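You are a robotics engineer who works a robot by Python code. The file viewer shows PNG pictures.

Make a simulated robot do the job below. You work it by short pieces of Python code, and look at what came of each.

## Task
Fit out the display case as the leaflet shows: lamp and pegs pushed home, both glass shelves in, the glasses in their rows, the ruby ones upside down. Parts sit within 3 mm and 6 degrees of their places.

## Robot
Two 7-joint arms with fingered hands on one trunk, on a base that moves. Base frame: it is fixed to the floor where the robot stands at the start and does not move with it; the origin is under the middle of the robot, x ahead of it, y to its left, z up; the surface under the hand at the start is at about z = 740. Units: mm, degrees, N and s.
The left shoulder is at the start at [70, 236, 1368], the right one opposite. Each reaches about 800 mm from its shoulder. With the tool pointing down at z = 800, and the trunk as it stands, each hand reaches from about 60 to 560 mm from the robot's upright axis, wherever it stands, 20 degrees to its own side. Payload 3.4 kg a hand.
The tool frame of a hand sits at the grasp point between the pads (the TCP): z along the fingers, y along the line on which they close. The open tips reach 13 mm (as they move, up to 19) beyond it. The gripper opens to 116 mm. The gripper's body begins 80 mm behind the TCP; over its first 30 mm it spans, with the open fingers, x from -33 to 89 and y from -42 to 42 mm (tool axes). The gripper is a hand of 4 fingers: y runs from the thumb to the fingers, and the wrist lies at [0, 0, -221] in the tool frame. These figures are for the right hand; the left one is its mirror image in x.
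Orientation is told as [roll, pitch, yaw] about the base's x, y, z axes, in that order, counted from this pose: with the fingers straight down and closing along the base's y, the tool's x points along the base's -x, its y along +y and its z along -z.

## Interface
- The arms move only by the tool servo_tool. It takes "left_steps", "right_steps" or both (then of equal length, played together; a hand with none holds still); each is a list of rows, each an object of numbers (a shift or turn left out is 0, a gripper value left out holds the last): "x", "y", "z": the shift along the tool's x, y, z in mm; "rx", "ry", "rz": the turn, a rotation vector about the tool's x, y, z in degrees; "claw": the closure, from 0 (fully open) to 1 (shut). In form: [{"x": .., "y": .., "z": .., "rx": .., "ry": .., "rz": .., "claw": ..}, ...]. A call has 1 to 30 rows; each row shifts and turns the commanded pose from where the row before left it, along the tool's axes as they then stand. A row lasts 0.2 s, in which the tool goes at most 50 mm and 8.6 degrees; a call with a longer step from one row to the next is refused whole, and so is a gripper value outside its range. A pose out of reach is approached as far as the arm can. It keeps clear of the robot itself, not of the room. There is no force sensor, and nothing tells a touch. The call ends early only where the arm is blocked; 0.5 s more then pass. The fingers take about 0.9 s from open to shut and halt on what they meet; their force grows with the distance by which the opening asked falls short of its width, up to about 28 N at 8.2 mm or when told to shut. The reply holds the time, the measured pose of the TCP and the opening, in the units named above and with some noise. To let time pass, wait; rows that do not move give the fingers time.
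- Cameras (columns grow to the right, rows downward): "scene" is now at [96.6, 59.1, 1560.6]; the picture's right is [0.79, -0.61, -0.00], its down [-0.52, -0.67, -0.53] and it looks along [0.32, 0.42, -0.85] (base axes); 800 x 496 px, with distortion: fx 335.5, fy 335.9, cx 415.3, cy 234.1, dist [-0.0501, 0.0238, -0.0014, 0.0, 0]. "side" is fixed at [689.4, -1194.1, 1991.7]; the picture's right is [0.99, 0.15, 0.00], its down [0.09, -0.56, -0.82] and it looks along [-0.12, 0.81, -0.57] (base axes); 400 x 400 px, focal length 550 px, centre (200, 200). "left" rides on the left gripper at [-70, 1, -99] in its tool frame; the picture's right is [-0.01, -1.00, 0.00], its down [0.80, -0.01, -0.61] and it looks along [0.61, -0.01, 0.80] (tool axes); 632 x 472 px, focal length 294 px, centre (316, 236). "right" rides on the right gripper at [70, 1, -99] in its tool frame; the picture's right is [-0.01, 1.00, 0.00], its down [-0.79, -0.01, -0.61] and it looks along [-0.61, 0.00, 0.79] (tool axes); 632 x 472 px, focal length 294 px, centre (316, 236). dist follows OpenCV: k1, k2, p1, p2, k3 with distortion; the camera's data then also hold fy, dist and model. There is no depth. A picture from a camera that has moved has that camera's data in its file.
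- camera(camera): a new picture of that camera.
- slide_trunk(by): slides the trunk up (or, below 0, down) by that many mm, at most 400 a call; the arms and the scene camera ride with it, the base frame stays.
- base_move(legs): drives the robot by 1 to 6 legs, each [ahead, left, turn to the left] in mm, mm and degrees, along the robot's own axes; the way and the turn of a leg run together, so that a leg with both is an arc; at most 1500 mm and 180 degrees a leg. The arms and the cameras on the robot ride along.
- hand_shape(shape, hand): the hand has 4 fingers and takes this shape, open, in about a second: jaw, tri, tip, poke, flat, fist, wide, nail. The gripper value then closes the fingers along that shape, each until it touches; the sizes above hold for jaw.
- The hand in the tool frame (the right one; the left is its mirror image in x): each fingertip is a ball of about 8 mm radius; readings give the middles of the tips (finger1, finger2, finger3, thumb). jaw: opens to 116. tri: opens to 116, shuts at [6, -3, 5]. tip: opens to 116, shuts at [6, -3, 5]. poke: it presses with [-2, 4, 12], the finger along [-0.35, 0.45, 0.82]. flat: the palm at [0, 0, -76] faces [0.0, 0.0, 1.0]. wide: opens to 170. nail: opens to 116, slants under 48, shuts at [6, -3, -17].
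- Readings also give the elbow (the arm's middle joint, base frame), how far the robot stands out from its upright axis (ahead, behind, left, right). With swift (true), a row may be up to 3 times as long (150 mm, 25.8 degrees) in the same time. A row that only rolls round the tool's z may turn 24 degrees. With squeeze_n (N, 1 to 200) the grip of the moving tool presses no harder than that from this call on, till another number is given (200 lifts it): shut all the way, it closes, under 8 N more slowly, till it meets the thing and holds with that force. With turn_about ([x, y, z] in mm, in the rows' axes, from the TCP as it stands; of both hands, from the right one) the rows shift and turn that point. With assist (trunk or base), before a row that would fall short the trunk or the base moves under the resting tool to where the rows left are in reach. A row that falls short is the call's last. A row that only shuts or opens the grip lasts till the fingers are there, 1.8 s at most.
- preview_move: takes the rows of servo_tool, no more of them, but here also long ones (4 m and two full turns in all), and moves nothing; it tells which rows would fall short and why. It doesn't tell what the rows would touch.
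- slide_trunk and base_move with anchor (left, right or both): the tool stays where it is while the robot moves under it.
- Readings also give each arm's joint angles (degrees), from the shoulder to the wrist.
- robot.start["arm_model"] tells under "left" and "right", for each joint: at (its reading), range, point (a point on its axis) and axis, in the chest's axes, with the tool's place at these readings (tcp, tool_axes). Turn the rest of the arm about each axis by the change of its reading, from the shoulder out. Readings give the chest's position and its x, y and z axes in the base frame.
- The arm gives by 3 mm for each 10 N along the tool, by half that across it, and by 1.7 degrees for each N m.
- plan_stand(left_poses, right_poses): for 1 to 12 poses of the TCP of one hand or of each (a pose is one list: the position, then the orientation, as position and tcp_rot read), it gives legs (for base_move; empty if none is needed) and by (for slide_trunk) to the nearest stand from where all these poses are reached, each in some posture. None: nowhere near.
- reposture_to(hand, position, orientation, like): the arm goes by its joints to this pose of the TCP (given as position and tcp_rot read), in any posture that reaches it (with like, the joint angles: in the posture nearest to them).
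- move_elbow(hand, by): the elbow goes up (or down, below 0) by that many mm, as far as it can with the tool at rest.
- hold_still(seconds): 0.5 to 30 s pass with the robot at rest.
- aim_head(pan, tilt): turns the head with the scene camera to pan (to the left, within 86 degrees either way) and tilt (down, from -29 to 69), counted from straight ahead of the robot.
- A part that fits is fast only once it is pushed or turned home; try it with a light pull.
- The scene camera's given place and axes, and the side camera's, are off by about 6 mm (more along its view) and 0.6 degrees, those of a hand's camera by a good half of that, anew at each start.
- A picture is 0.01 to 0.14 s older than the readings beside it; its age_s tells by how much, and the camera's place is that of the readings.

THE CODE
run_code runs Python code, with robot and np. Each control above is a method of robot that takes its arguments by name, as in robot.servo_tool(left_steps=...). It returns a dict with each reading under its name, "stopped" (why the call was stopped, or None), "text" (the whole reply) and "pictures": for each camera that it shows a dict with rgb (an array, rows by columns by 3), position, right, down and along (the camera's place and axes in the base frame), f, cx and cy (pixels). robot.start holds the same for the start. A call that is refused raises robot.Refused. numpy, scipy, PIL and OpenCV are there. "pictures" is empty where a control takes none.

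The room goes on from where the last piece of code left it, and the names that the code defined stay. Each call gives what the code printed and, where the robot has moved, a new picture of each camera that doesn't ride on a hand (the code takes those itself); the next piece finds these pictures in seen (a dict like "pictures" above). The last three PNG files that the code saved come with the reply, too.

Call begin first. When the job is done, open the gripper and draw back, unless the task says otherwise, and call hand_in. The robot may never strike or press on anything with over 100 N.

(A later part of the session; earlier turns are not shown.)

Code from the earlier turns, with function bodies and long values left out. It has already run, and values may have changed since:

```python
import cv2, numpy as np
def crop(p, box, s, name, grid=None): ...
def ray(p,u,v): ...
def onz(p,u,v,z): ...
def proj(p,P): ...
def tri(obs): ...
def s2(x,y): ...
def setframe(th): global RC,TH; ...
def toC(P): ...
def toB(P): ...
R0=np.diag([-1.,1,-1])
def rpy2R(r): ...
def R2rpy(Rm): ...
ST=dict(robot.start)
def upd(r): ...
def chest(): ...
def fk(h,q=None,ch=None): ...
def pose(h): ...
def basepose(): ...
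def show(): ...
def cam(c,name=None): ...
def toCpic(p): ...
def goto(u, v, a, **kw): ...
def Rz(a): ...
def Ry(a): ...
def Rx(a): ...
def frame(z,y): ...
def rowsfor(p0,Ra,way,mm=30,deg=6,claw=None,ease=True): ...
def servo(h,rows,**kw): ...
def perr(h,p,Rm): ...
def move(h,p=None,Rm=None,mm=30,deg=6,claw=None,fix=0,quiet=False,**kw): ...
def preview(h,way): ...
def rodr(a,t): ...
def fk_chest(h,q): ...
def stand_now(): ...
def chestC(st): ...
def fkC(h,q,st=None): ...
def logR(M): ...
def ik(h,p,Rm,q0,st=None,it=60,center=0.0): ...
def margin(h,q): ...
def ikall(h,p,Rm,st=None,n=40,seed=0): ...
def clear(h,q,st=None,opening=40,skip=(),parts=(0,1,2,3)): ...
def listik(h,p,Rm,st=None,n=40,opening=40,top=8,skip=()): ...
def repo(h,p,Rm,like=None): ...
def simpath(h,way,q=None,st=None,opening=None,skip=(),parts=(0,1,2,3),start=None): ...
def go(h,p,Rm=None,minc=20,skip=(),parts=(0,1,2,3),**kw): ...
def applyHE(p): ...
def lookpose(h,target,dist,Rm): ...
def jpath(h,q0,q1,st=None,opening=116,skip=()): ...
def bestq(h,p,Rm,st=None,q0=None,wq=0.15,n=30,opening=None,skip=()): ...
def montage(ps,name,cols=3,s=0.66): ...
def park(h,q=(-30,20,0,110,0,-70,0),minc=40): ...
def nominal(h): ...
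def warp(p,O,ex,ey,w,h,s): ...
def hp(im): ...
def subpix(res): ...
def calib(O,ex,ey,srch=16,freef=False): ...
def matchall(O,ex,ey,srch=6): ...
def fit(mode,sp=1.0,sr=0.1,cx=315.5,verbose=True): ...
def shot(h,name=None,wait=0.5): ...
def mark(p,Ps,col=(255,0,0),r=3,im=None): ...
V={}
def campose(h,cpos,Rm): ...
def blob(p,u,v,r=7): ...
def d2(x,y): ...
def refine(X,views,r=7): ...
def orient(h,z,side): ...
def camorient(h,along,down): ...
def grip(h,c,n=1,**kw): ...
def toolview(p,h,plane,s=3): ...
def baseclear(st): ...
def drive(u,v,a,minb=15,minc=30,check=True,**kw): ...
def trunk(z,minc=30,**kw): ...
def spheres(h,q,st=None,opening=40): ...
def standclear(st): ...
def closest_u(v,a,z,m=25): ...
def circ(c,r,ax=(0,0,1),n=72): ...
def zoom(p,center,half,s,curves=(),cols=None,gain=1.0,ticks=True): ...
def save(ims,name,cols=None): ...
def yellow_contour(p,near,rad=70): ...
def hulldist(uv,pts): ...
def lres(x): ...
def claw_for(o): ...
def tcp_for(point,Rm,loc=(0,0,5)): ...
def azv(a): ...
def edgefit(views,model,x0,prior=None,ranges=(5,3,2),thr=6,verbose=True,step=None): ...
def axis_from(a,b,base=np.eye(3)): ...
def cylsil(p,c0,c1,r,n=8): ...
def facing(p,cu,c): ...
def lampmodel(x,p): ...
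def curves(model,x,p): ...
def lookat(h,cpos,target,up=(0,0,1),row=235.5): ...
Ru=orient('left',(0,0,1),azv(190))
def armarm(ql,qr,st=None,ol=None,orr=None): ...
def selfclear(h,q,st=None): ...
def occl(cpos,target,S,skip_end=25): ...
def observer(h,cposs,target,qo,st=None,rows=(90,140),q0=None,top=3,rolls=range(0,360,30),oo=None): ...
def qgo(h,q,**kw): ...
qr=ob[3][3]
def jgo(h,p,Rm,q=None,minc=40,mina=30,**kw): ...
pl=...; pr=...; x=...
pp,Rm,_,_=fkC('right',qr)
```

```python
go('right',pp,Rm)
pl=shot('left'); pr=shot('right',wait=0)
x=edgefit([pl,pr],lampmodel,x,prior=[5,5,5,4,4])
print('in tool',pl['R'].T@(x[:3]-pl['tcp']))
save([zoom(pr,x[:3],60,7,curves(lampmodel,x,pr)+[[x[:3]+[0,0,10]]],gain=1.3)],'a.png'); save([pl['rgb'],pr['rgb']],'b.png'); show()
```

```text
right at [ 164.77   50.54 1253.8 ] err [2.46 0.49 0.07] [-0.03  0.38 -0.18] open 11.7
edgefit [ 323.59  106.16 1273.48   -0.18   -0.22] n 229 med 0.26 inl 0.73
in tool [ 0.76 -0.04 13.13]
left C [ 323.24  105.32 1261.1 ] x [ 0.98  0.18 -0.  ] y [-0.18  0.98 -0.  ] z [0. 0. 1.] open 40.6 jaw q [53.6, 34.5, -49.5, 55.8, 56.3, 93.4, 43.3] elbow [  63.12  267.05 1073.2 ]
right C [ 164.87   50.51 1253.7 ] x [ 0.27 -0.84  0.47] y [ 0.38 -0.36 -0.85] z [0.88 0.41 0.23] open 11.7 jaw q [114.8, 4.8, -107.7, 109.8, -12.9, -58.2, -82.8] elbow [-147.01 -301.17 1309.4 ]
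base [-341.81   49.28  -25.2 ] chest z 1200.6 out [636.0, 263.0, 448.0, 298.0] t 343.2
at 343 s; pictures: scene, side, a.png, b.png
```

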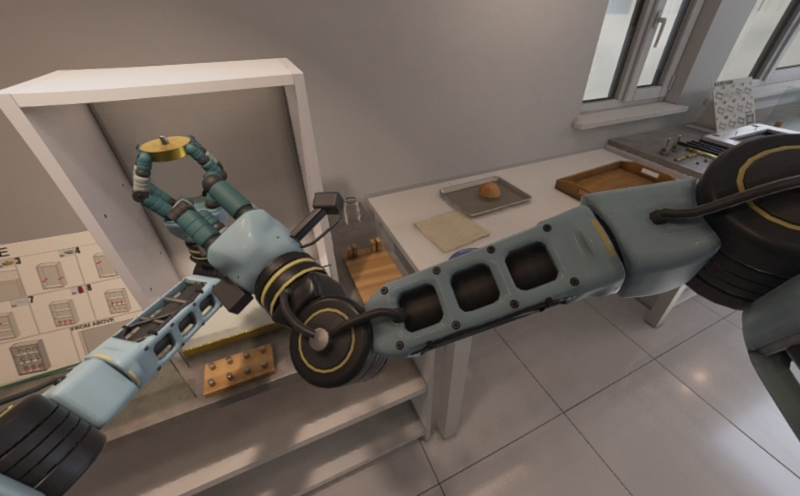

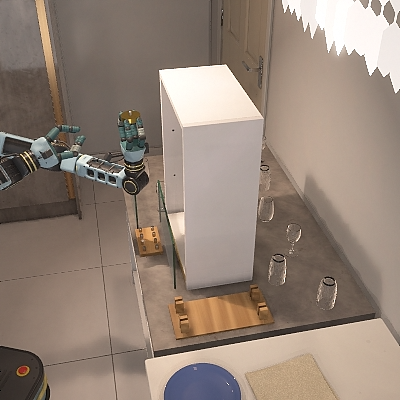

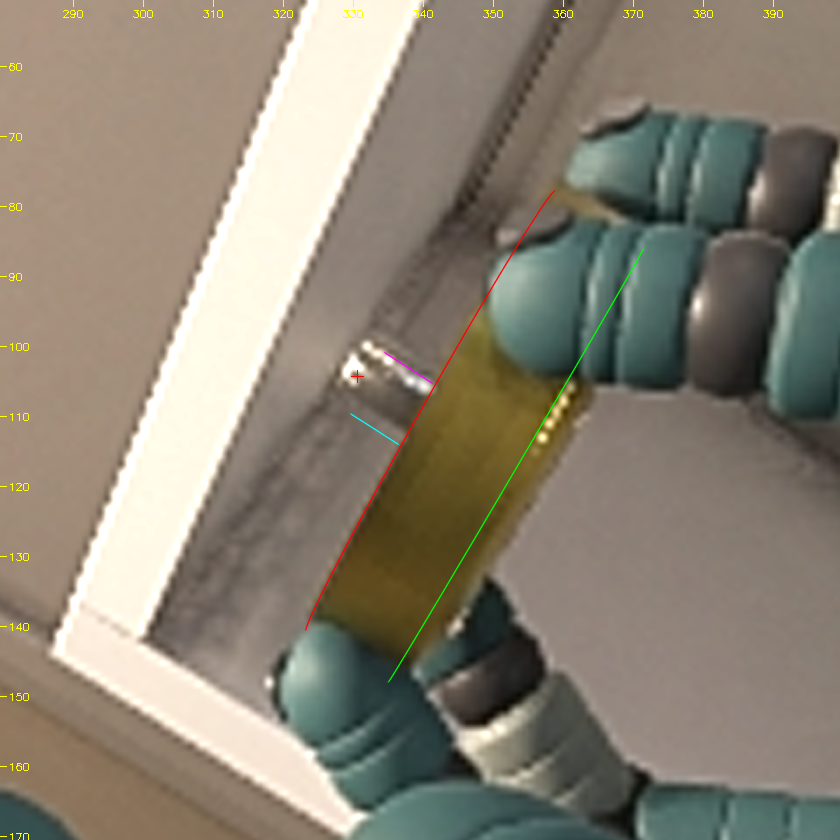

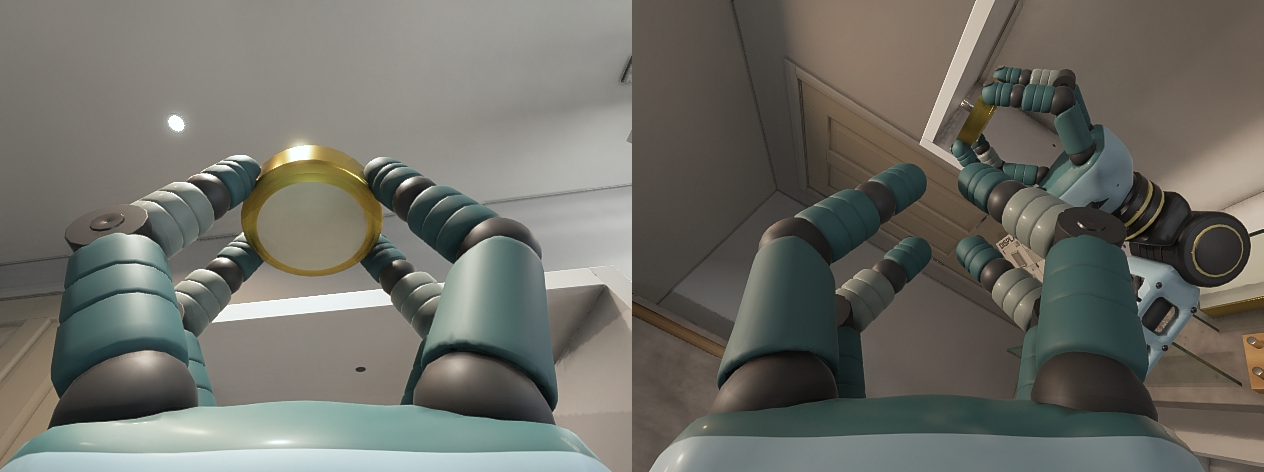

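```python
LH=[(V['e'],*blob(V['e'],*d2(646,555))),(pl,*blob(pl,360,370))]
X,rs=tri(LH); print(X,rs)
go('left',(320,100,1235),Ru,mm=15)
bu,bv,ba=basepose(); drive(bu+200,bv-5,ba,minc=30)
hv=[]
for pp in [(480,94,1240),(533,94,1205),(570,94,1245),(520,40,1245),(520,150,1245)]:
    if go('left',pp,Ru,mm=15,quiet=True):
        p=shot('left'); hv.append(p); b=blob(p,*proj(p,X),12); print(proj(p,X),b)
        if b: LH.append((p,*b))
print(tri(LH)); print(tri(LH[2:]))
pr=shot('right',wait=0)
montage(hv+[pr],'a.png')
```

```text
[ 533.4    94.84 1311.08] [array([ 0.1, -0. ]), array([ 0.1, -0. ])]
left at [ 317.61   98.15 1235.7 ] err [ 2.39  1.85 -0.7 ] [-0.13  0.18 -0.1 ] open 40.6
base [-141.26   40.46  -24.8 ]
[323.39 227.  ] None
[309.3  138.95] (np.float64(308.8126917487486), np.float64(134.7851122234781))
NOT MOVED: left hand would fall short: row 1 (row 1: the arm is stretched; short by 19.0 mm and 0.0 degrees; the last pose is in reach with the trunk moved by -50.0 mm; with assist the robot looks for a place from which the rows are in reach)
[234.21 194.2 ] (np.float64(228.38654419066535), np.float64(202.15528798411123))
[408.83 167.29] (np.float64(408.0831484562766), np.float64(167.7699667221298))
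(array([ 532.23,   95.65, 1308.72]), [array([ 0.7, -0.8]), array([-0.5,  1.8]), array([-1. ,  3.9]), array([ 3.2, -7.5]), array([ 0.4, -0.4])])
(array([ 529.95,   95.78, 1301.85]), [array([-2. ,  4.1]), array([-0.7, -5.2]), array([3.2, 0.9])])
at 358 s; pictures: scene, side, a.png
```

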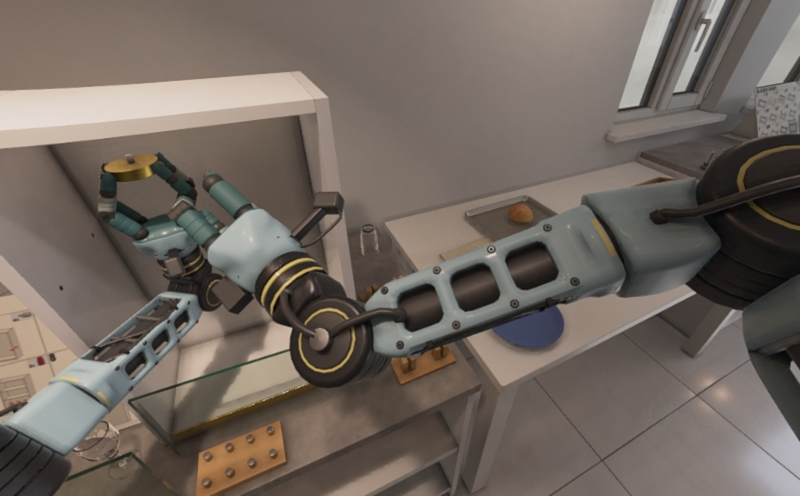

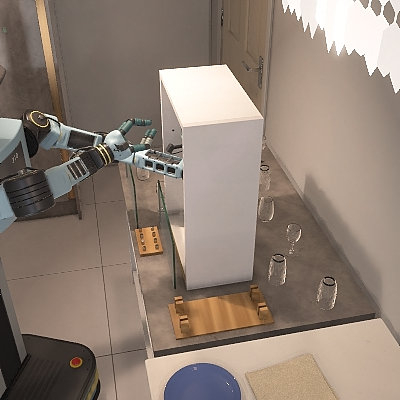

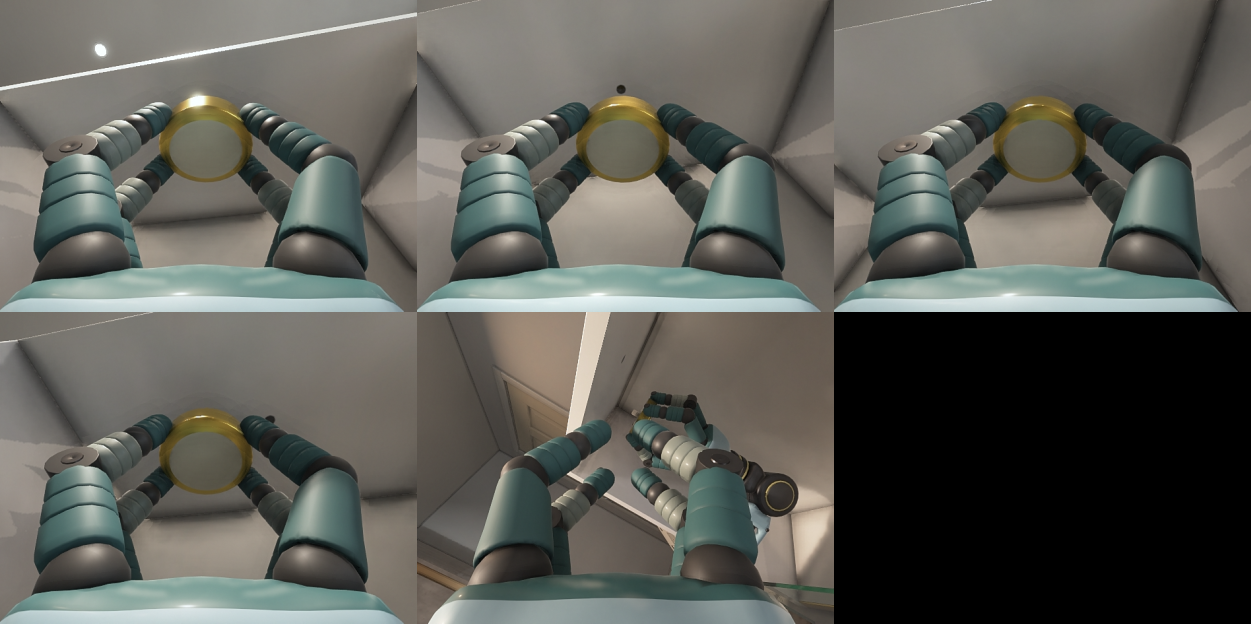

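```python
LH=LH[:3]; b=blob(pr,*proj(pr,X),6); print(b,proj(pr,X)); LH.append((pr,*b))
pR,RR_=pose('right'); go('right',pR+[-35,0,-15],RR_)
bu,bv,ba=basepose(); drive(bu+45,bv,ba,minc=25)
X=tri(LH)[0]; print(tri(LH)); hv=[]
for pp in [(565,150,1225),(565,94,1245),(555,35,1225)]:
    if go('left',pp,Ru,mm=15,quiet=True):
        p=shot('left'); hv.append(p); b=blob(p,*proj(p,X),9); print(proj(p,X),b)
        if b: LH.append((p,*b))
print(tri(LH)); print(tri(LH[2:]))
montage(hv,'a.png')
```

```text
(np.float64(312.06812339331617), np.float64(71.04627249357327)) [310.54  68.9 ]
right at [ 329.82   49.39 1237.3 ] err [0.78 0.36 0.8 ] [0. 0. 0.] open 11.7
NOT DRIVEN (99, 'counter') (-1.2, 'case_l', 1)
(array([ 530.29,   94.52, 1308.92]), [array([-0.1,  0.3]), array([0.5, 0.5]), array([0.1, 0.7]), array([-0.6,  0.7])])
[398.12  68.65] (np.float64(398.1272836403196), np.float64(69.0892073376599))
NOT MOVED: left hand would fall short: row 1 (row 1: the arm is stretched; short by 19.0 mm and 0.0 degrees; the last pose is in reach with the trunk moved by -50.0 mm; with assist the robot looks for a place from which the rows are in reach)
NOT MOVED: left hand would fall short: row 1 (row 1: the arm is stretched; short by 95.0 mm and 0.0 degrees; the last pose is in reach with the trunk moved by -100.0 mm; with assist the robot looks for a place from which the rows are in reach)
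(array([ 530.38,   94.53, 1308.97]), [array([-0.1,  0.3]), array([0.5, 0.5]), array([0.1, 0.8]), array([-0.6,  0.6]), array([-0. , -0.2])])
(array([ 530.3 ,   94.31, 1308.84]), [array([0.4, 0.7]), array([-0.5,  0.5]), array([ 0.4, -0.5])])
at 363 s; pictures: scene, side, a.png
```

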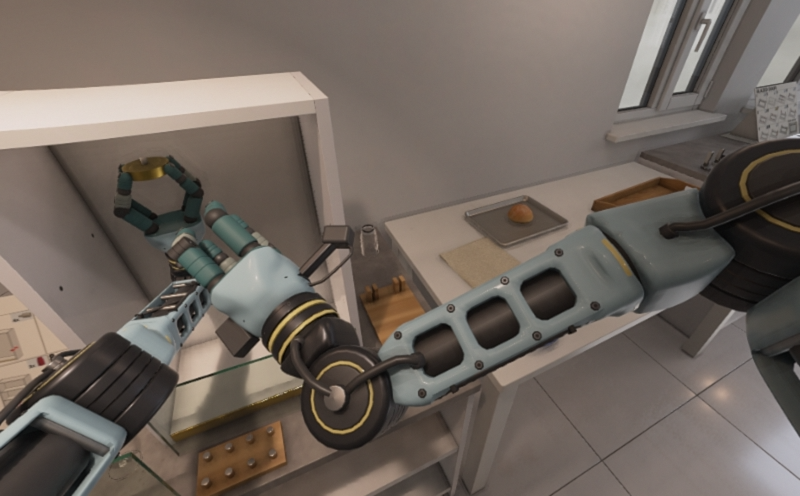

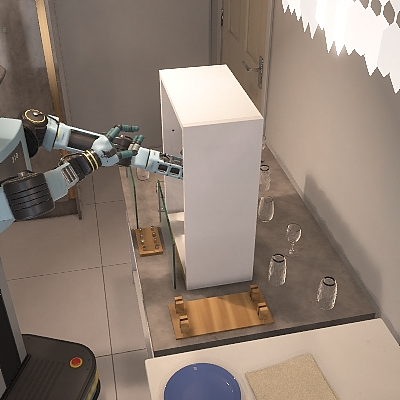

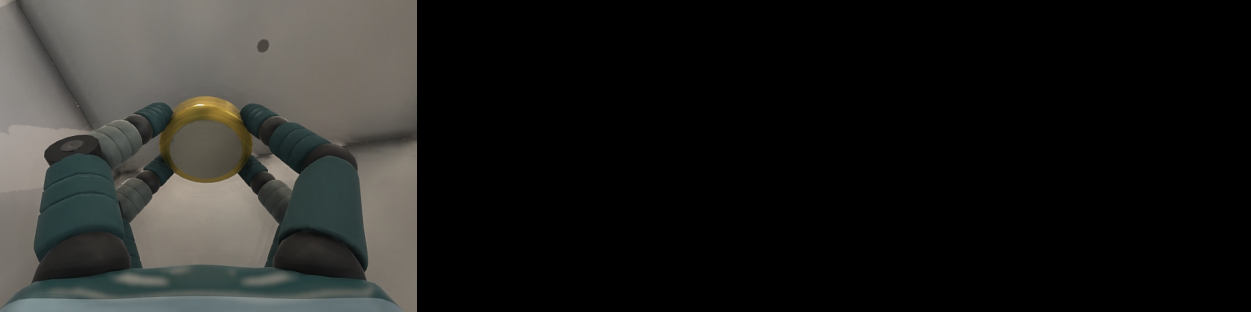

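```python
HL=np.array([530.35,94.5,1309.0]); lt_tool=np.array([0.7,-0.05,13.0])
def truepose(h):
    p=shot(h,wait=0); return p['tcp'],p['R'],p
def nudge(h,d,rv=(0,0,0),n=2,**kw):
    # shift (counter frame, mm) and turn (rotvec, deg) of the commanded pose
    Rm=pose(h)[1]; dt=Rm.T@np.array(d,float)/n; rt=Rm.T@np.array(rv,float)/n
    return servo(h,[dict(x=dt[0],y=dt[1],z=dt[2],rx=rt[0],ry=rt[1],rz=rt[2])]*n+[{}],**kw)
show(); print(clear('left',ST['left_joint angles']))
tgt=HL-[0,0,17]-Ru@lt_tool
go('left',tgt-[0,0,25],Ru,mm=15); go('left',tgt,Ru,mm=8,minc=5,fix=1)
pR,RR_=pose('right'); go('right',pR+[35,0,20],RR_)
for k in range(3):
    pl=shot('left'); pr=shot('right',wait=0)
    e=tgt-pl['tcp']; print(pl['tcp'],pl['tcp_read'],e)
    if np.linalg.norm(e[:2])<0.4: break
    nudge('left',e)
x=edgefit([pl,pr],lampmodel,[*(pl['tcp']+pl['R']@lt_tool),0,0],prior=[2,2,2,2,2])
save([zoom(pr,HL,35,12,[circ(HL,4),[x[:3]+[0,0,11]]],gain=1.5),zoom(pr,HL,35,12,gain=1.5)],'a.png'); print(clear('left',ST['left_joint angles'],skip=('case_t',)))
```

```text
left C [ 566.59  148.87 1224.  ] x [ 0.98  0.18 -0.  ] y [-0.18  0.98  0.01] z [ 0.   -0.01  1.  ] open 40.8 jaw q [66.0, 19.9, -48.9, 9.6, 54.2, 107.0, 68.1] elbow [ 280.12  183.01 1110.4 ]
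right C [ 329.38   50.2  1236.3 ] x [ 0.27 -0.84  0.47] y [ 0.38 -0.36 -0.85] z [0.88 0.41 0.23] open 11.7 jaw q [114.2, 6.0, -108.3, 117.9, -13.3, -65.3, -84.5] elbow [  51.17 -312.84 1305.4 ]
base [-141.26   40.46  -24.8 ] chest z 1200.7 out [656.0, 263.0, 465.0, 306.0] t 362.8
(31.4, 'case_b', 2)
left at [ 527.2    96.47 1254.6 ] err [ 2.45 -2.05 -0.6 ] [0.18 0.13 0.  ] open 40.8
left at [ 531.67   93.59 1277.6 ] err [-2.02  0.84  1.4 ] [-0.13 -0.43 -0.1 ] open 40.7
right at [ 364.13   51.49 1259.8 ] err [ 0.16 -1.25 -3.5 ] [0. 0. 0.] open 11.7
[ 530.34   93.85 1277.12] [ 531.6   93.4 1277.6] [-0.69  0.58  1.88]
[ 530.09   95.39 1277.36] [ 530.72   95.02 1278.4 ] [-0.43 -0.96  1.64]
[ 529.28   93.83 1278.94] [ 529.17   92.94 1279.3 ] [0.37 0.6  0.06]
edgefit [ 529.35   93.8  1290.96   -0.23   -1.32] n 289 med 0.42 inl 0.74
(54.6, 'case_l', 1)
at 374 s; pictures: scene, side, a.png
```

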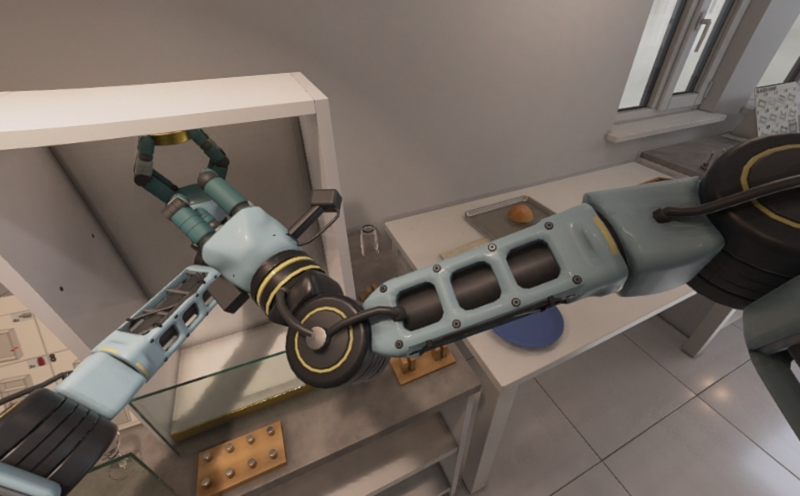

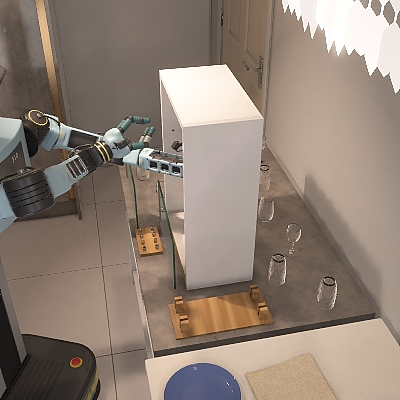

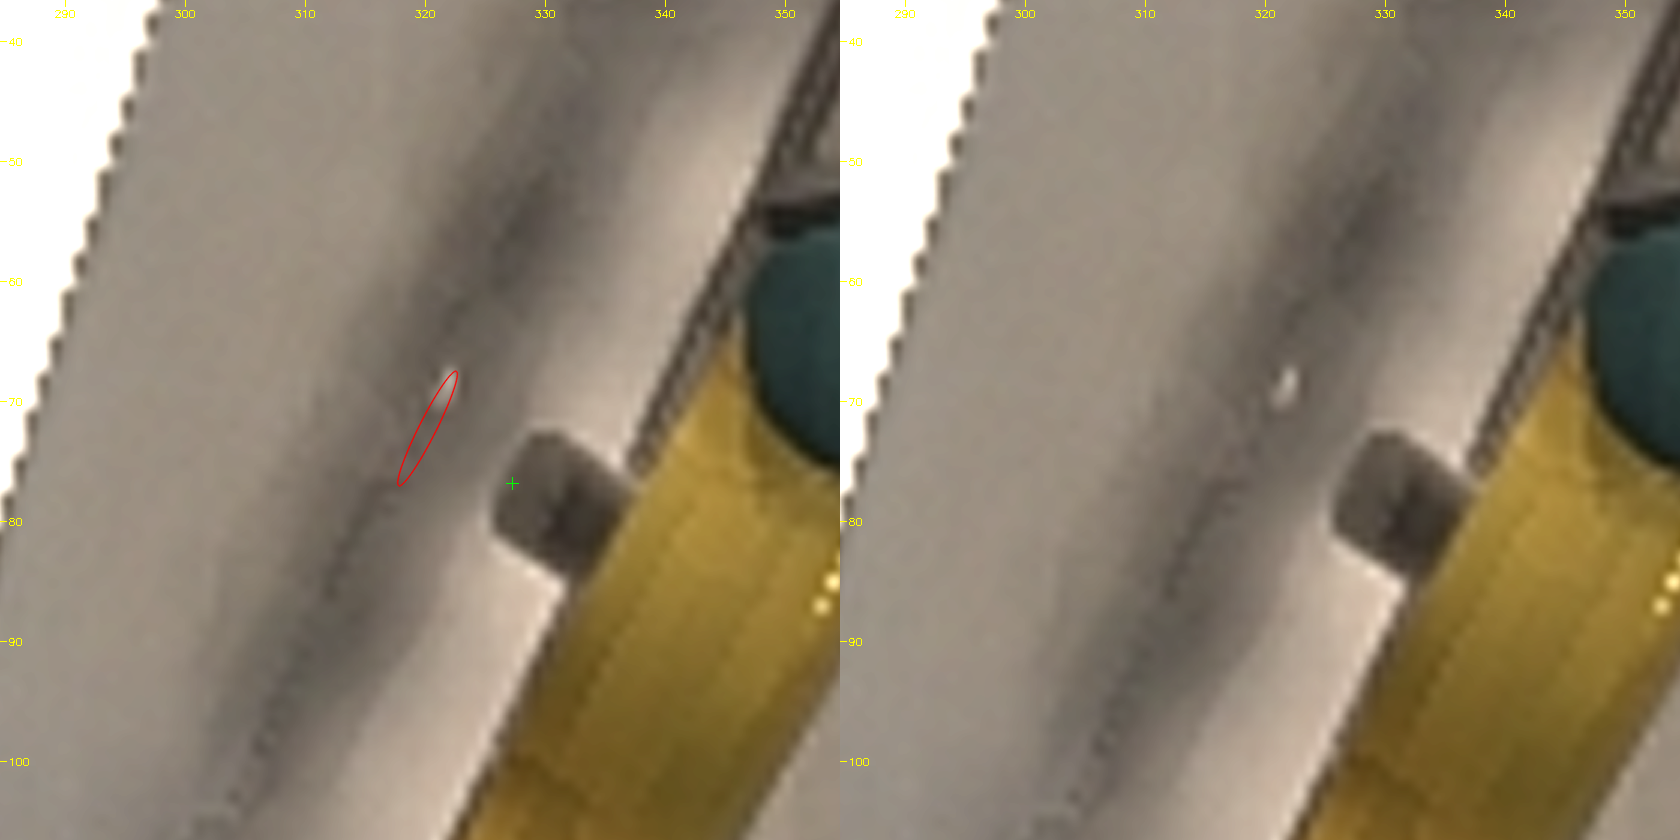

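```python
ims=[]; 
for dz in (5,3,3):
    nudge('left',(0,0,dz),n=3); pl=shot('left'); pr=shot('right',wait=0)
    x=edgefit([pl],lampmodel,[*(pl['tcp']+pl['R']@lt_tool),0,0],prior=[2,2,2,2,2],verbose=False)
    print(pl['tcp'],pl['R'].T@(x[:3]-pl['tcp']),ST['left_opening']); ims.append(zoom(pr,HL,30,7,[circ(HL,4)],gain=1.5))
save(ims,'a.png')
```

```text
[ 530.49   95.96 1283.7 ] [ 0.58 -0.14 12.61] 40.8
[ 529.74   95.74 1286.48] [ 0.75 -0.1  12.8 ] 40.8
[ 530.99   95.2  1290.6 ] [ 0.33 -0.09 12.43] 40.8
at 380 s; pictures: scene, side, a.png
```

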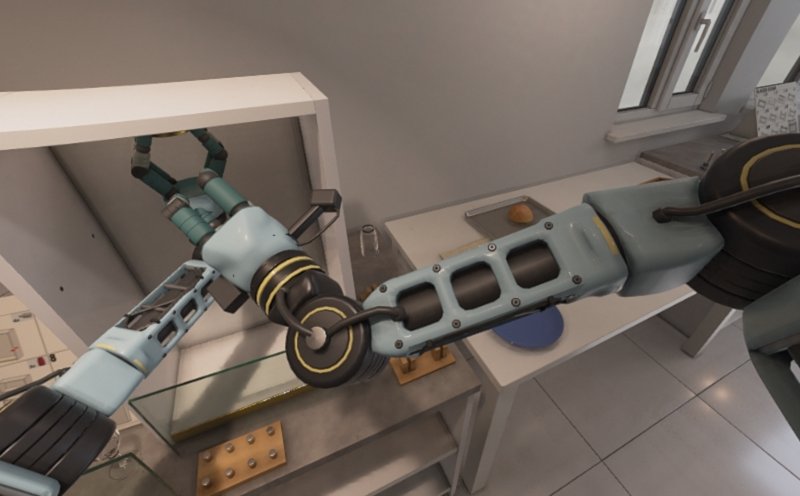

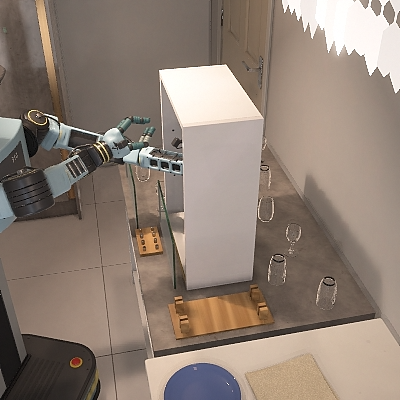

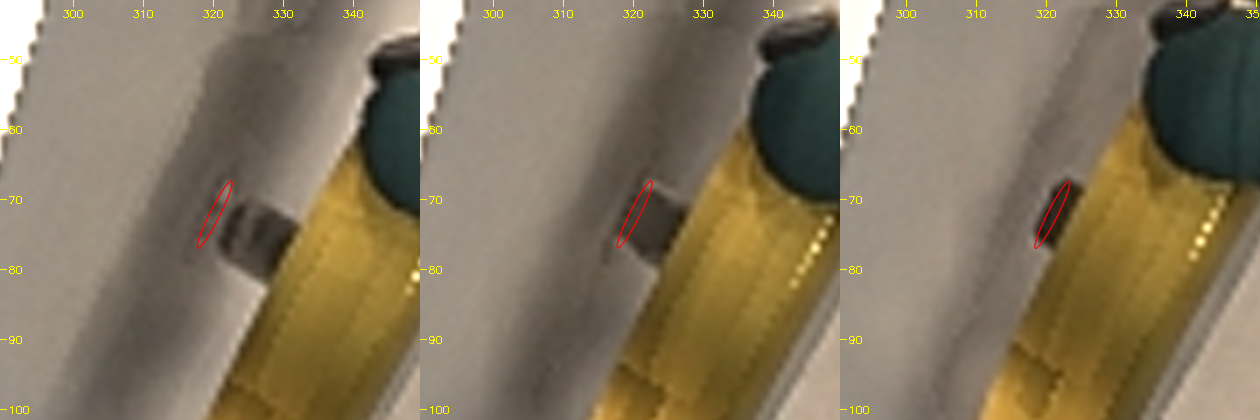

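```python
ims=[]; 
for dz in (3,3,3):
    nudge('left',(0,0,dz),n=3); pl=shot('left'); pr=shot('right',wait=0)
    x=edgefit([pl],lampmodel,[*(pl['tcp']+pl['R']@lt_tool),0,0],prior=[2,2,2,2,2],verbose=False)
    print(pl['tcp'],pl['R'].T@(x[:3]-pl['tcp']),x,ST['left_opening']); ims.append(zoom(pr,HL,42,5,[circ(HL,4),circ(HL,28.8),circ(HL-[0,0,12.3],28.8)],gain=1.5))
save(ims,'a.png')
```

```text
[ 529.37   94.69 1293.61] [ 0.39 -0.08 12.42] [ 529.85   94.66 1306.03    0.23   -0.71] 40.9
[ 530.2    94.55 1295.65] [ 0.3  -0.08 12.34] [ 530.58   94.46 1307.99    0.33   -0.92] 40.8
[ 530.12   95.02 1295.86] [ 0.21 -0.01 12.24] [ 530.35   95.   1308.1     0.54   -1.24] 40.9
at 386 s; pictures: scene, side, a.png
```

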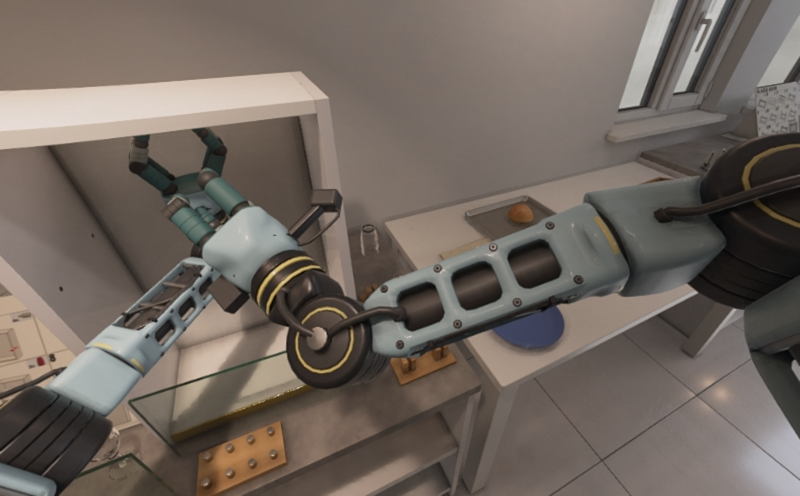

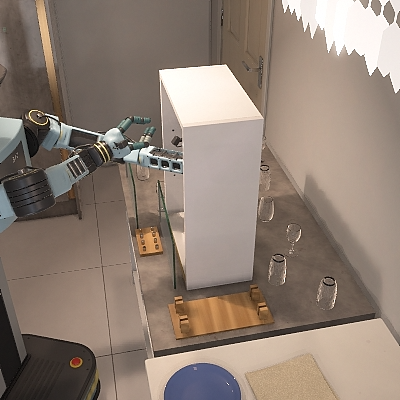

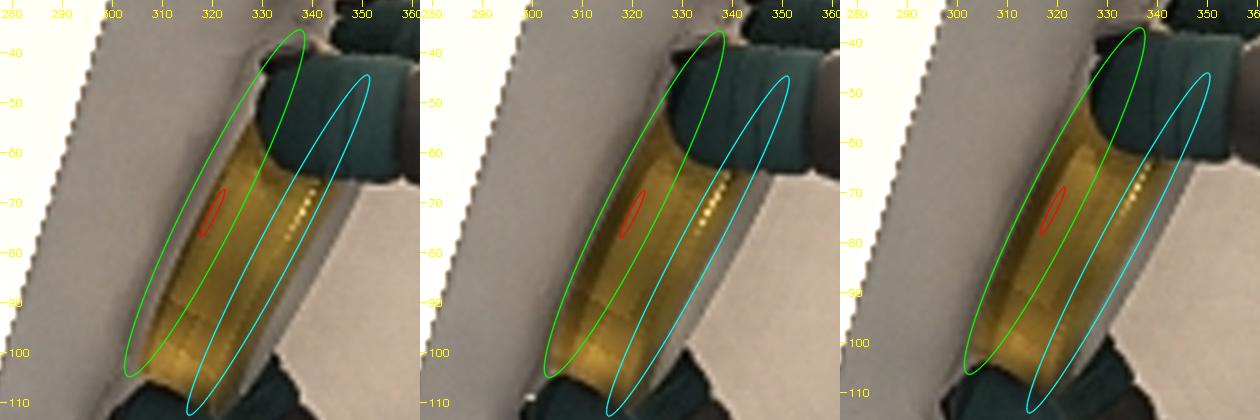

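```python
ims=[zoom(pr,HL,42,5,gain=1.5)]; ref=pr
nudge('left',(0,0,-3.5),n=3); print(grip('left',1,n=2,squeeze_n=3))
for dz in (-3,-3):
    nudge('left',(0,0,dz),n=3); pl=shot('left'); pr=shot('right',wait=0)
    x=edgefit([pl],lampmodel,[530.3,94.6,1308,0,0],prior=[2,2,3,2,2],verbose=False,ranges=(8,5,3,2))
    print(pl['tcp'],pl['R'].T@(x[:3]-pl['tcp']),x,ST['left_opening']); ims.append(zoom(pr,proj(ref,HL),42,5,gain=1.5))
save(ims,'a.png')
```

```text
42.0
[ 529.43   95.06 1292.97] [ 0.18  0.04 12.56] [ 529.71   95.12 1305.53    0.1    -0.7 ] 42.4
[ 530.01   96.01 1290.76] [ 0.11 -0.21 12.71] [ 530.26   95.79 1303.46    0.29   -0.86] 42.2
at 393 s; pictures: scene, side, a.png
```

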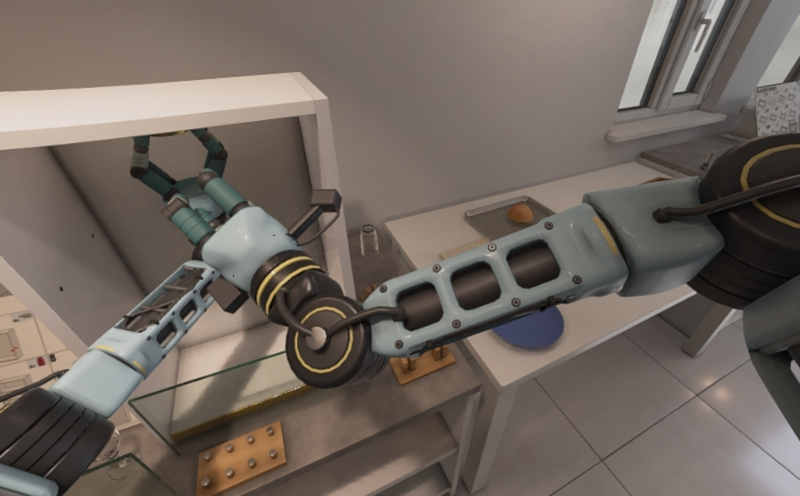

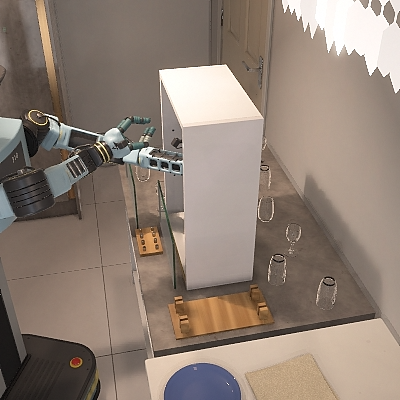

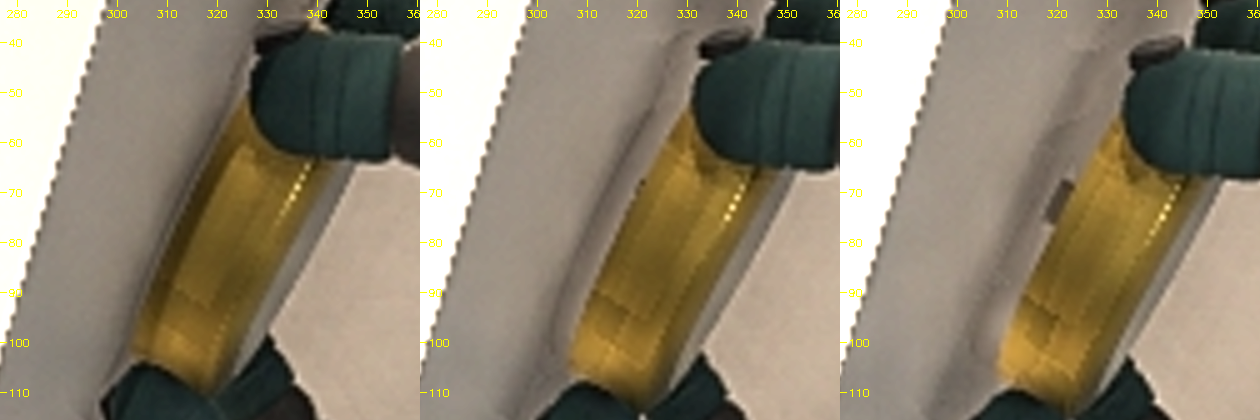

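```python
def track(ref,p,c,r=8,s=14):
    g0=cv2.GaussianBlur(ref['rgb'].astype(np.float32),(0,0),0.7); g1=cv2.GaussianBlur(p['rgb'].astype(np.float32),(0,0),0.7); x,y=int(c[0]),int(c[1])
    m=subpix(cv2.matchTemplate(g1[y-r-s:y+r+s+1,x-r-s:x+r+s+1],g0[y-r:y+r+1,x-r:x+r+1],cv2.TM_CCOEFF_NORMED))
    return None if m is None else np.array([m[0]-s,m[1]-s,m[2]])
print(grip('left',1,n=2,squeeze_n=24)); ref=shot('right'); ims=[]; cum=0
for dz in (3,2,2,2,2,2):
    nudge('left',(0,0,dz),n=2); cum+=dz; pl=shot('left'); pr=shot('right',wait=0)
    x=edgefit([pl],lampmodel,[*(pl['tcp']+pl['R']@lt_tool),0,0],prior=[2,2,2,2,2],verbose=False)
    print(cum,pl['tcp'],pl['R'].T@(x[:3]-pl['tcp']),'lamp',track(ref,pr,(340,76),6),'finger',track(ref,pr,(349,56),8),'case',track(ref,pr,(290,90),8),ST['left_opening'])
    ims.append(zoom(pr,proj(ref,HL),42,5,gain=1.5))
save(ims,'a.png',3)
```

```text
40.5
3 [ 529.97   95.88 1293.83] [ 0.01 -0.26 12.13] lamp [-2.83 -1.26  0.91] finger [-2.88 -1.66  0.94] case [-1.06  1.89  0.99] 40.5
5 [ 529.72   94.61 1294.14] [ 0.1  -0.15 12.31] lamp [-3.97 -4.05  0.86] finger [-4.76  0.32  0.89] case [ 0.92 -4.03  0.99] 40.5
7 [ 529.33   95.2  1296.22] [ 0.27 -0.12 12.32] lamp [-5.88 -5.49  0.83] finger [-6.34 -6.79  0.86] case [ 1.93 -7.99  0.98] 40.6
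9 [ 529.31   95.44 1296.33] [ 0.31 -0.22 12.31] lamp [-6.68 -4.86  0.85] finger [-7.72 -5.83  0.87] case [-1.06 -0.04  0.99] 40.7
11 [ 529.42   95.41 1296.43] [ 0.35 -0.2  12.29] lamp [-6.05 -5.82  0.86] finger [-7.17 -6.52  0.87] case [-0.05 -2.98  0.99] 40.9
13 [ 529.41   95.36 1296.44] [ 0.18 -0.21 12.22] lamp [-6.71 -4.66  0.86] finger [-7.54 -5.68  0.82] case [ 0.94 -6.97  0.98] 40.9
at 405 s; pictures: scene, side, a.png
```

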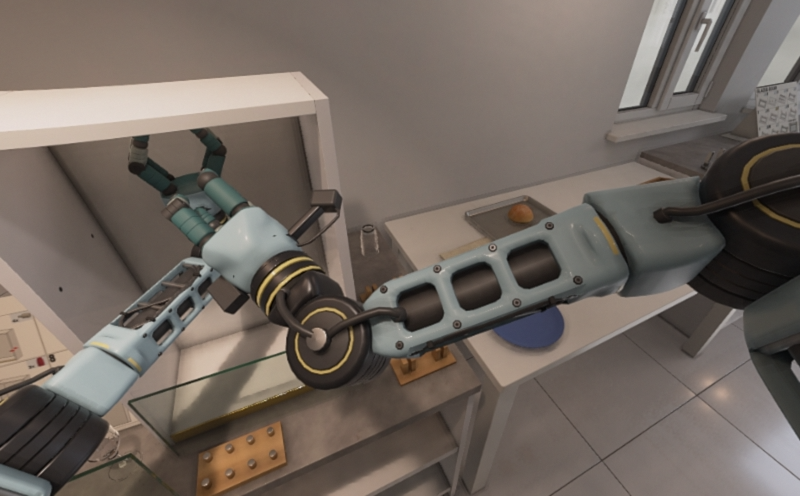

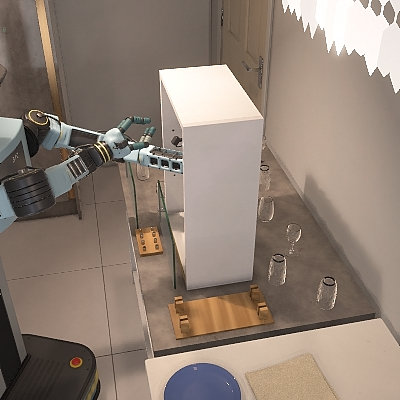

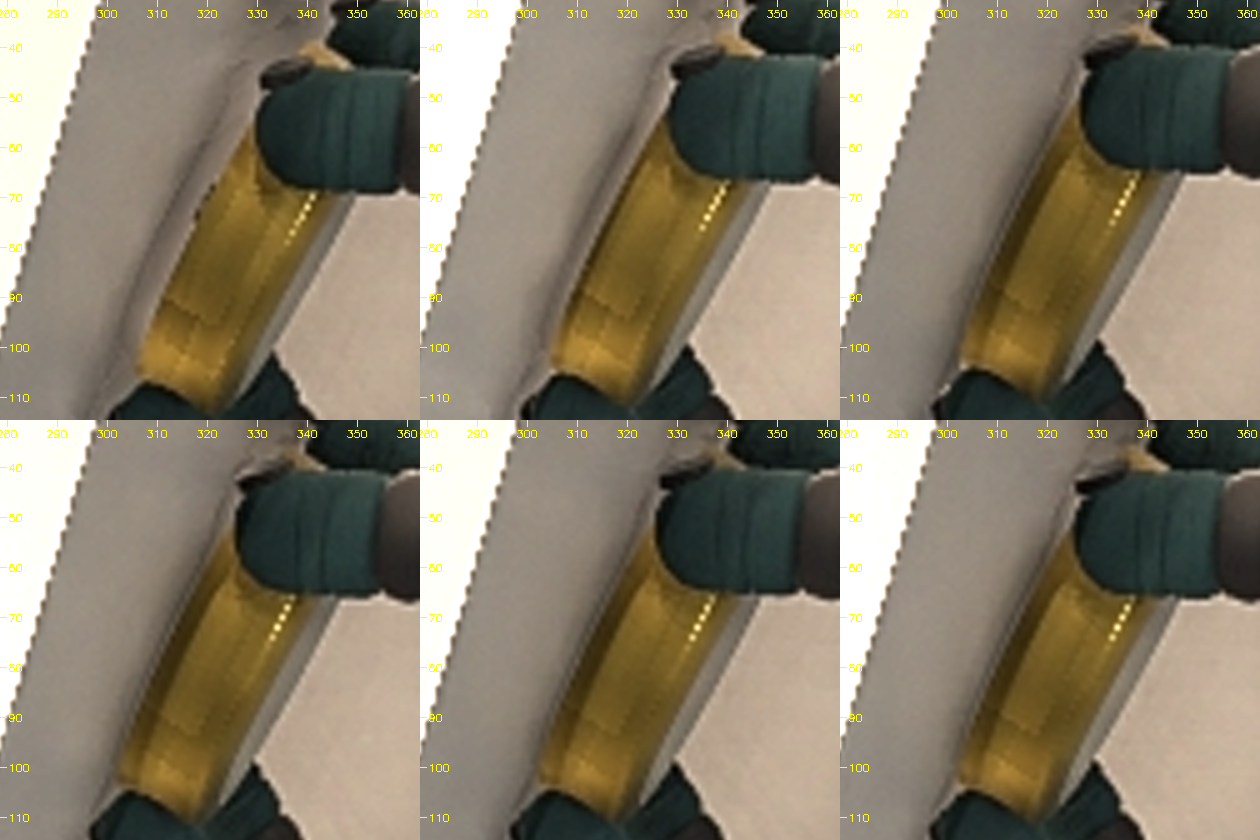

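```python
nudge('left',(0,0,-8),n=4); grip('left',1,squeeze_n=15)
nudge('left',(0,0,-16),n=8)
go('left',(520,94,1240),Ru,mm=12,minc=5)
pR,RR_=pose('right'); go('right',pR+[-40,-120,-20],RR_)
bu,bv,ba=basepose(); drive(bu-220,bv,ba,minc=25)
Rh=Rz(-25)@R0
q,ok=ik('right',(60,-220,1220),Rh,[110,30,-85,95,105,-100,-15],center=0.2); print(q,ok)
jgo('right',(60,-220,1220),Rh,q)
Ru2=orient('left',(0,0,1),azv(214-25))
go('left',(60,-50,1160),Ru2,mm=20); show()
pl=shot('left'); x=edgefit([pl],lampmodel,[*(pl['tcp']+pl['R']@lt_tool),0,0],prior=[2,2,2,2,2]); print(pl['R'].T@(x[:3]-pl['tcp']))
```

```text
left at [ 521.86   92.84 1239.4 ] err [-1.86  1.16  0.6 ] [-0.1   0.59  0.4 ] open 41.2
right at [ 323.55  -71.31 1239.  ] err [0.34 4.71 0.3 ] [-0.03  0.08 -0.05] open 11.7
base [-356.81   39.16  -25.2 ]
[ 122.5    14.35  -94.01   66.17  117.72 -106.25  -35.5 ] True
right repo err [-1.02  1.28 -0.95] [-0.14  0.03 -0.09] q [117.3, 24.2, -101.8, 98.3, 43.9, -81.1, -57.9]
right repo err [-1.37 -0.04 -0.4 ] [ 0.09 -0.04 -0.1 ] q [124.1, 15.2, -95.9, 67.7, 119.5, -105.3, -35.6]
left at [  59.6   -48.56 1158.5 ] err [ 0.4  -1.44  1.5 ] [-0.15  0.28  0.2 ] open 40.6
left C [  59.6   -48.56 1158.5 ] x [0.99 0.15 0.01] y [-0.15  0.99  0.  ] z [-0. -0.  1.] open 40.6 jaw q [28.9, 23.1, -58.3, 88.8, 35.9, 93.2, 5.1] elbow [-30.   242.13 976.8 ]
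right C [  59.62 -220.05 1221.2 ] x [-0.91  0.42  0.  ] y [ 0.42  0.91 -0.  ] z [-0. -0. -1.] open 11.7 jaw q [124.1, 14.9, -95.9, 67.0, 119.5, -105.6, -35.9] elbow [-208.69 -337.67 1348.9 ]
base [-356.84   39.07  -25.2 ] chest z 1200.0 out [538.0, 263.0, 396.0, 347.0] t 423.8
edgefit [  60.1   -48.68 1170.75    0.93   -1.11] n 156 med 0.24 inl 0.82
[ 0.57 -0.19 12.96]
at 424 s; pictures: scene, side
```

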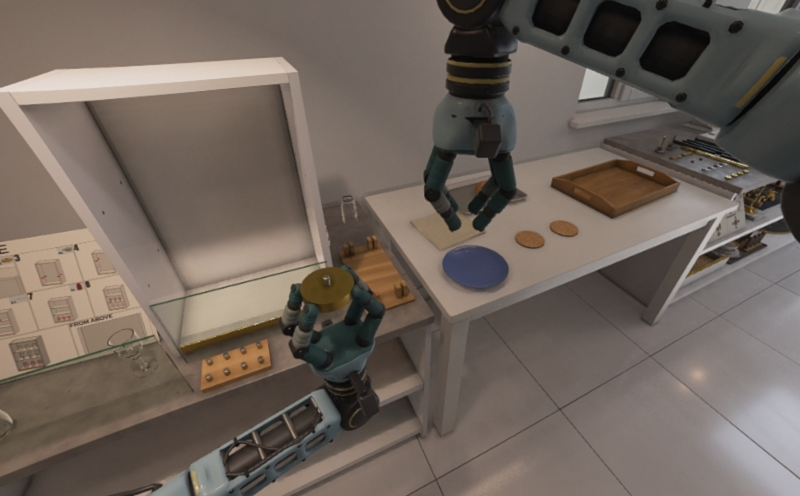

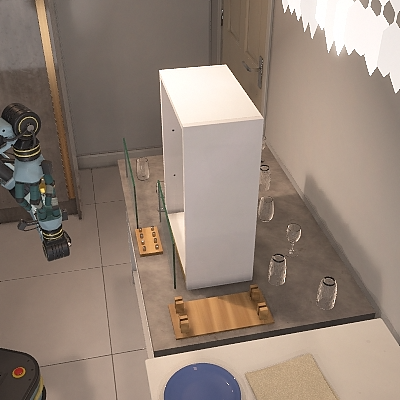

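```python
grip('right',claw_for(61)); top=x[:3].copy()
go('right',top+[0,0,50],Rh,mm=20); go('right',top+[0,0,22],Rh,mm=10)
pl=shot('left'); pr=shot('right',wait=0)
x=edgefit([pl,pr],lampmodel,x,prior=[3,3,3,3,3]); top=x[:3].copy()
xr=edgefit([pr],lampmodel,x,prior=[2,2,2,1,1]); print('in right',pr['R'].T@(xr[:3]-pr['tcp']))
nudge('right',xr[:3]+[0,0,-0.7]-pr['tcp'],n=5)
pr=shot('right'); xr=edgefit([pr],lampmodel,x,prior=[2,2,2,1,1]); print('in right',pr['R'].T@(xr[:3]-pr['tcp']))
pl=shot('left',wait=0)
save([zoom(pl,(316,220),(150,110),2.1),zoom(pr,(316,220),(150,110),2.1,curves(lampmodel,xr,pr),gain=1.6)],'a.png')
```

```text
right at [  61.69  -49.25 1219.6 ] err [-1.59  0.57  1.15] [-0.08 -0.18 -0.1 ] open 61.1
right at [  59.9   -49.74 1194.7 ] err [ 0.2   1.06 -1.95] [0.13 0.27 0.4 ] open 61.1
edgefit [  61.3   -47.56 1171.78    0.36    0.05] n 259 med 0.25 inl 0.81
edgefit [  61.39  -47.49 1171.59    0.48   -0.4 ] n 109 med 0.18 inl 0.89
in right [-1.3   1.5  22.13]
edgefit [  60.63  -47.77 1170.63    0.39   -0.44] n 112 med 0.24 inl 0.95
in right [-0.02 -0.81 -1.03]
at 433 s; pictures: scene, side, a.png
```

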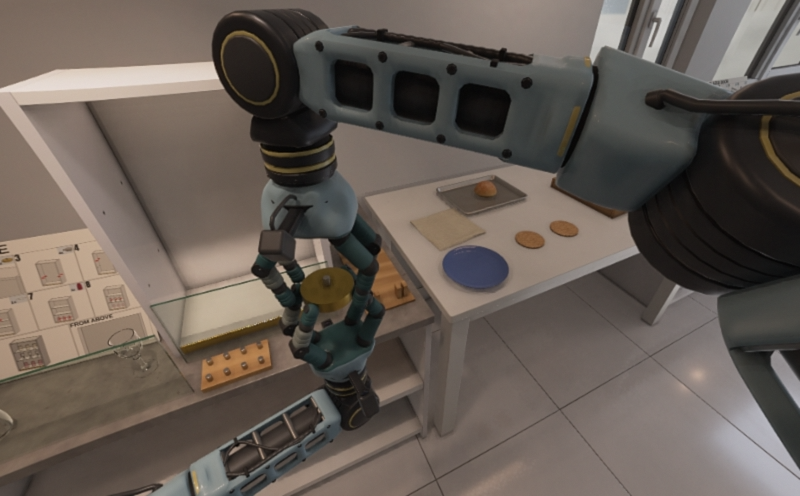

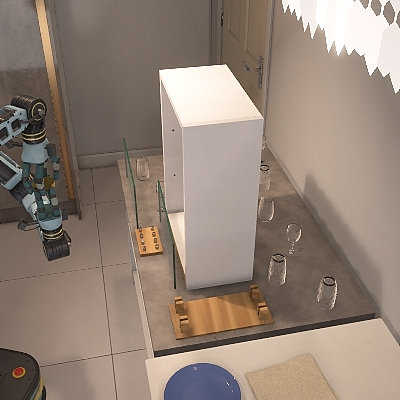

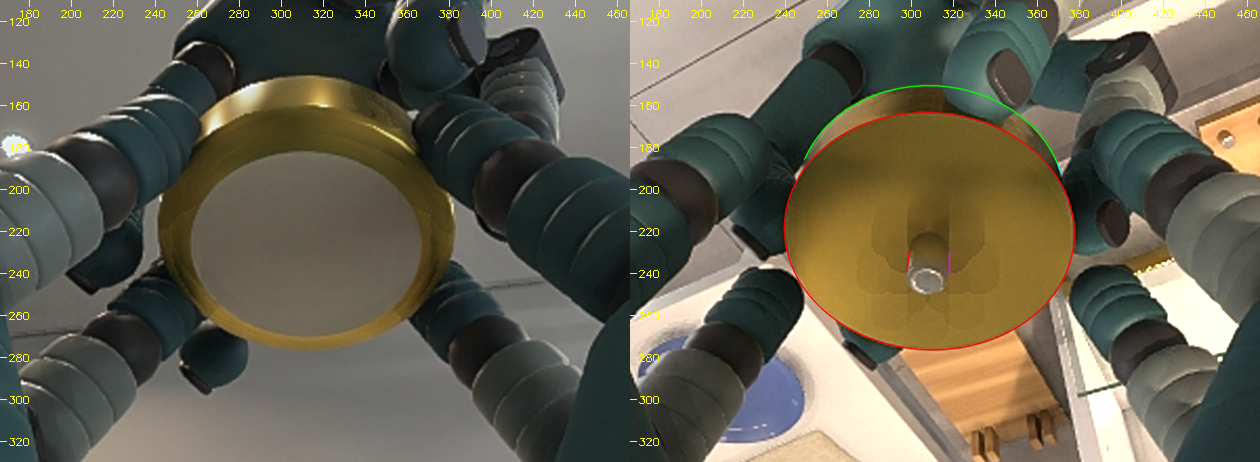

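```python
print(grip('right',1,squeeze_n=15))
def inhand(h='left'):
    p=shot(h); xx=edgefit([p],lampmodel,[*(p['tcp']+p['R']@lt_tool),0,0],prior=[2,2,2,2,2],verbose=False); return p['R'].T@(xx[:3]-p['tcp']),xx[3:],p
if 38<ST['right_opening']<46:
    grip('left',claw_for(54)); a,_,p=inhand(); print(a)
    nudge('left',(0,0,-(15.4-a[2])),n=3); lt_tool=np.array([0.5,-0.1,15.3]); a,_,p=inhand(); print(a)
    if abs(a[2]-15.4)>0.6: nudge('left',(0,0,-(15.4-a[2])),n=2); a,_,p=inhand(); print(a)
    print(grip('left',1,squeeze_n=15)); a,b,p=inhand(); print(a,b,ST['left_fingertips'])
    pr=shot('right',wait=0)
    save([zoom(p,(316,220),(150,110),2.1),zoom(pr,(316,220),(150,110),2.1,gain=1.6)],'a.png')
```

```text
41.4
[ 1.21  1.45 12.97]
[ 1.4   0.45 14.64]
[ 1.19  0.9  15.74]
40.5
[ 1.58  0.8  16.11] [ 0.67 -0.8 ] [[-19.1, 25.9, 2.8], [19.3, 28.8, 5.3], [19.2, -29.4, 4.4], [-18.7, -26.3, 3.6]]
at 441 s; pictures: scene, side, a.png
```

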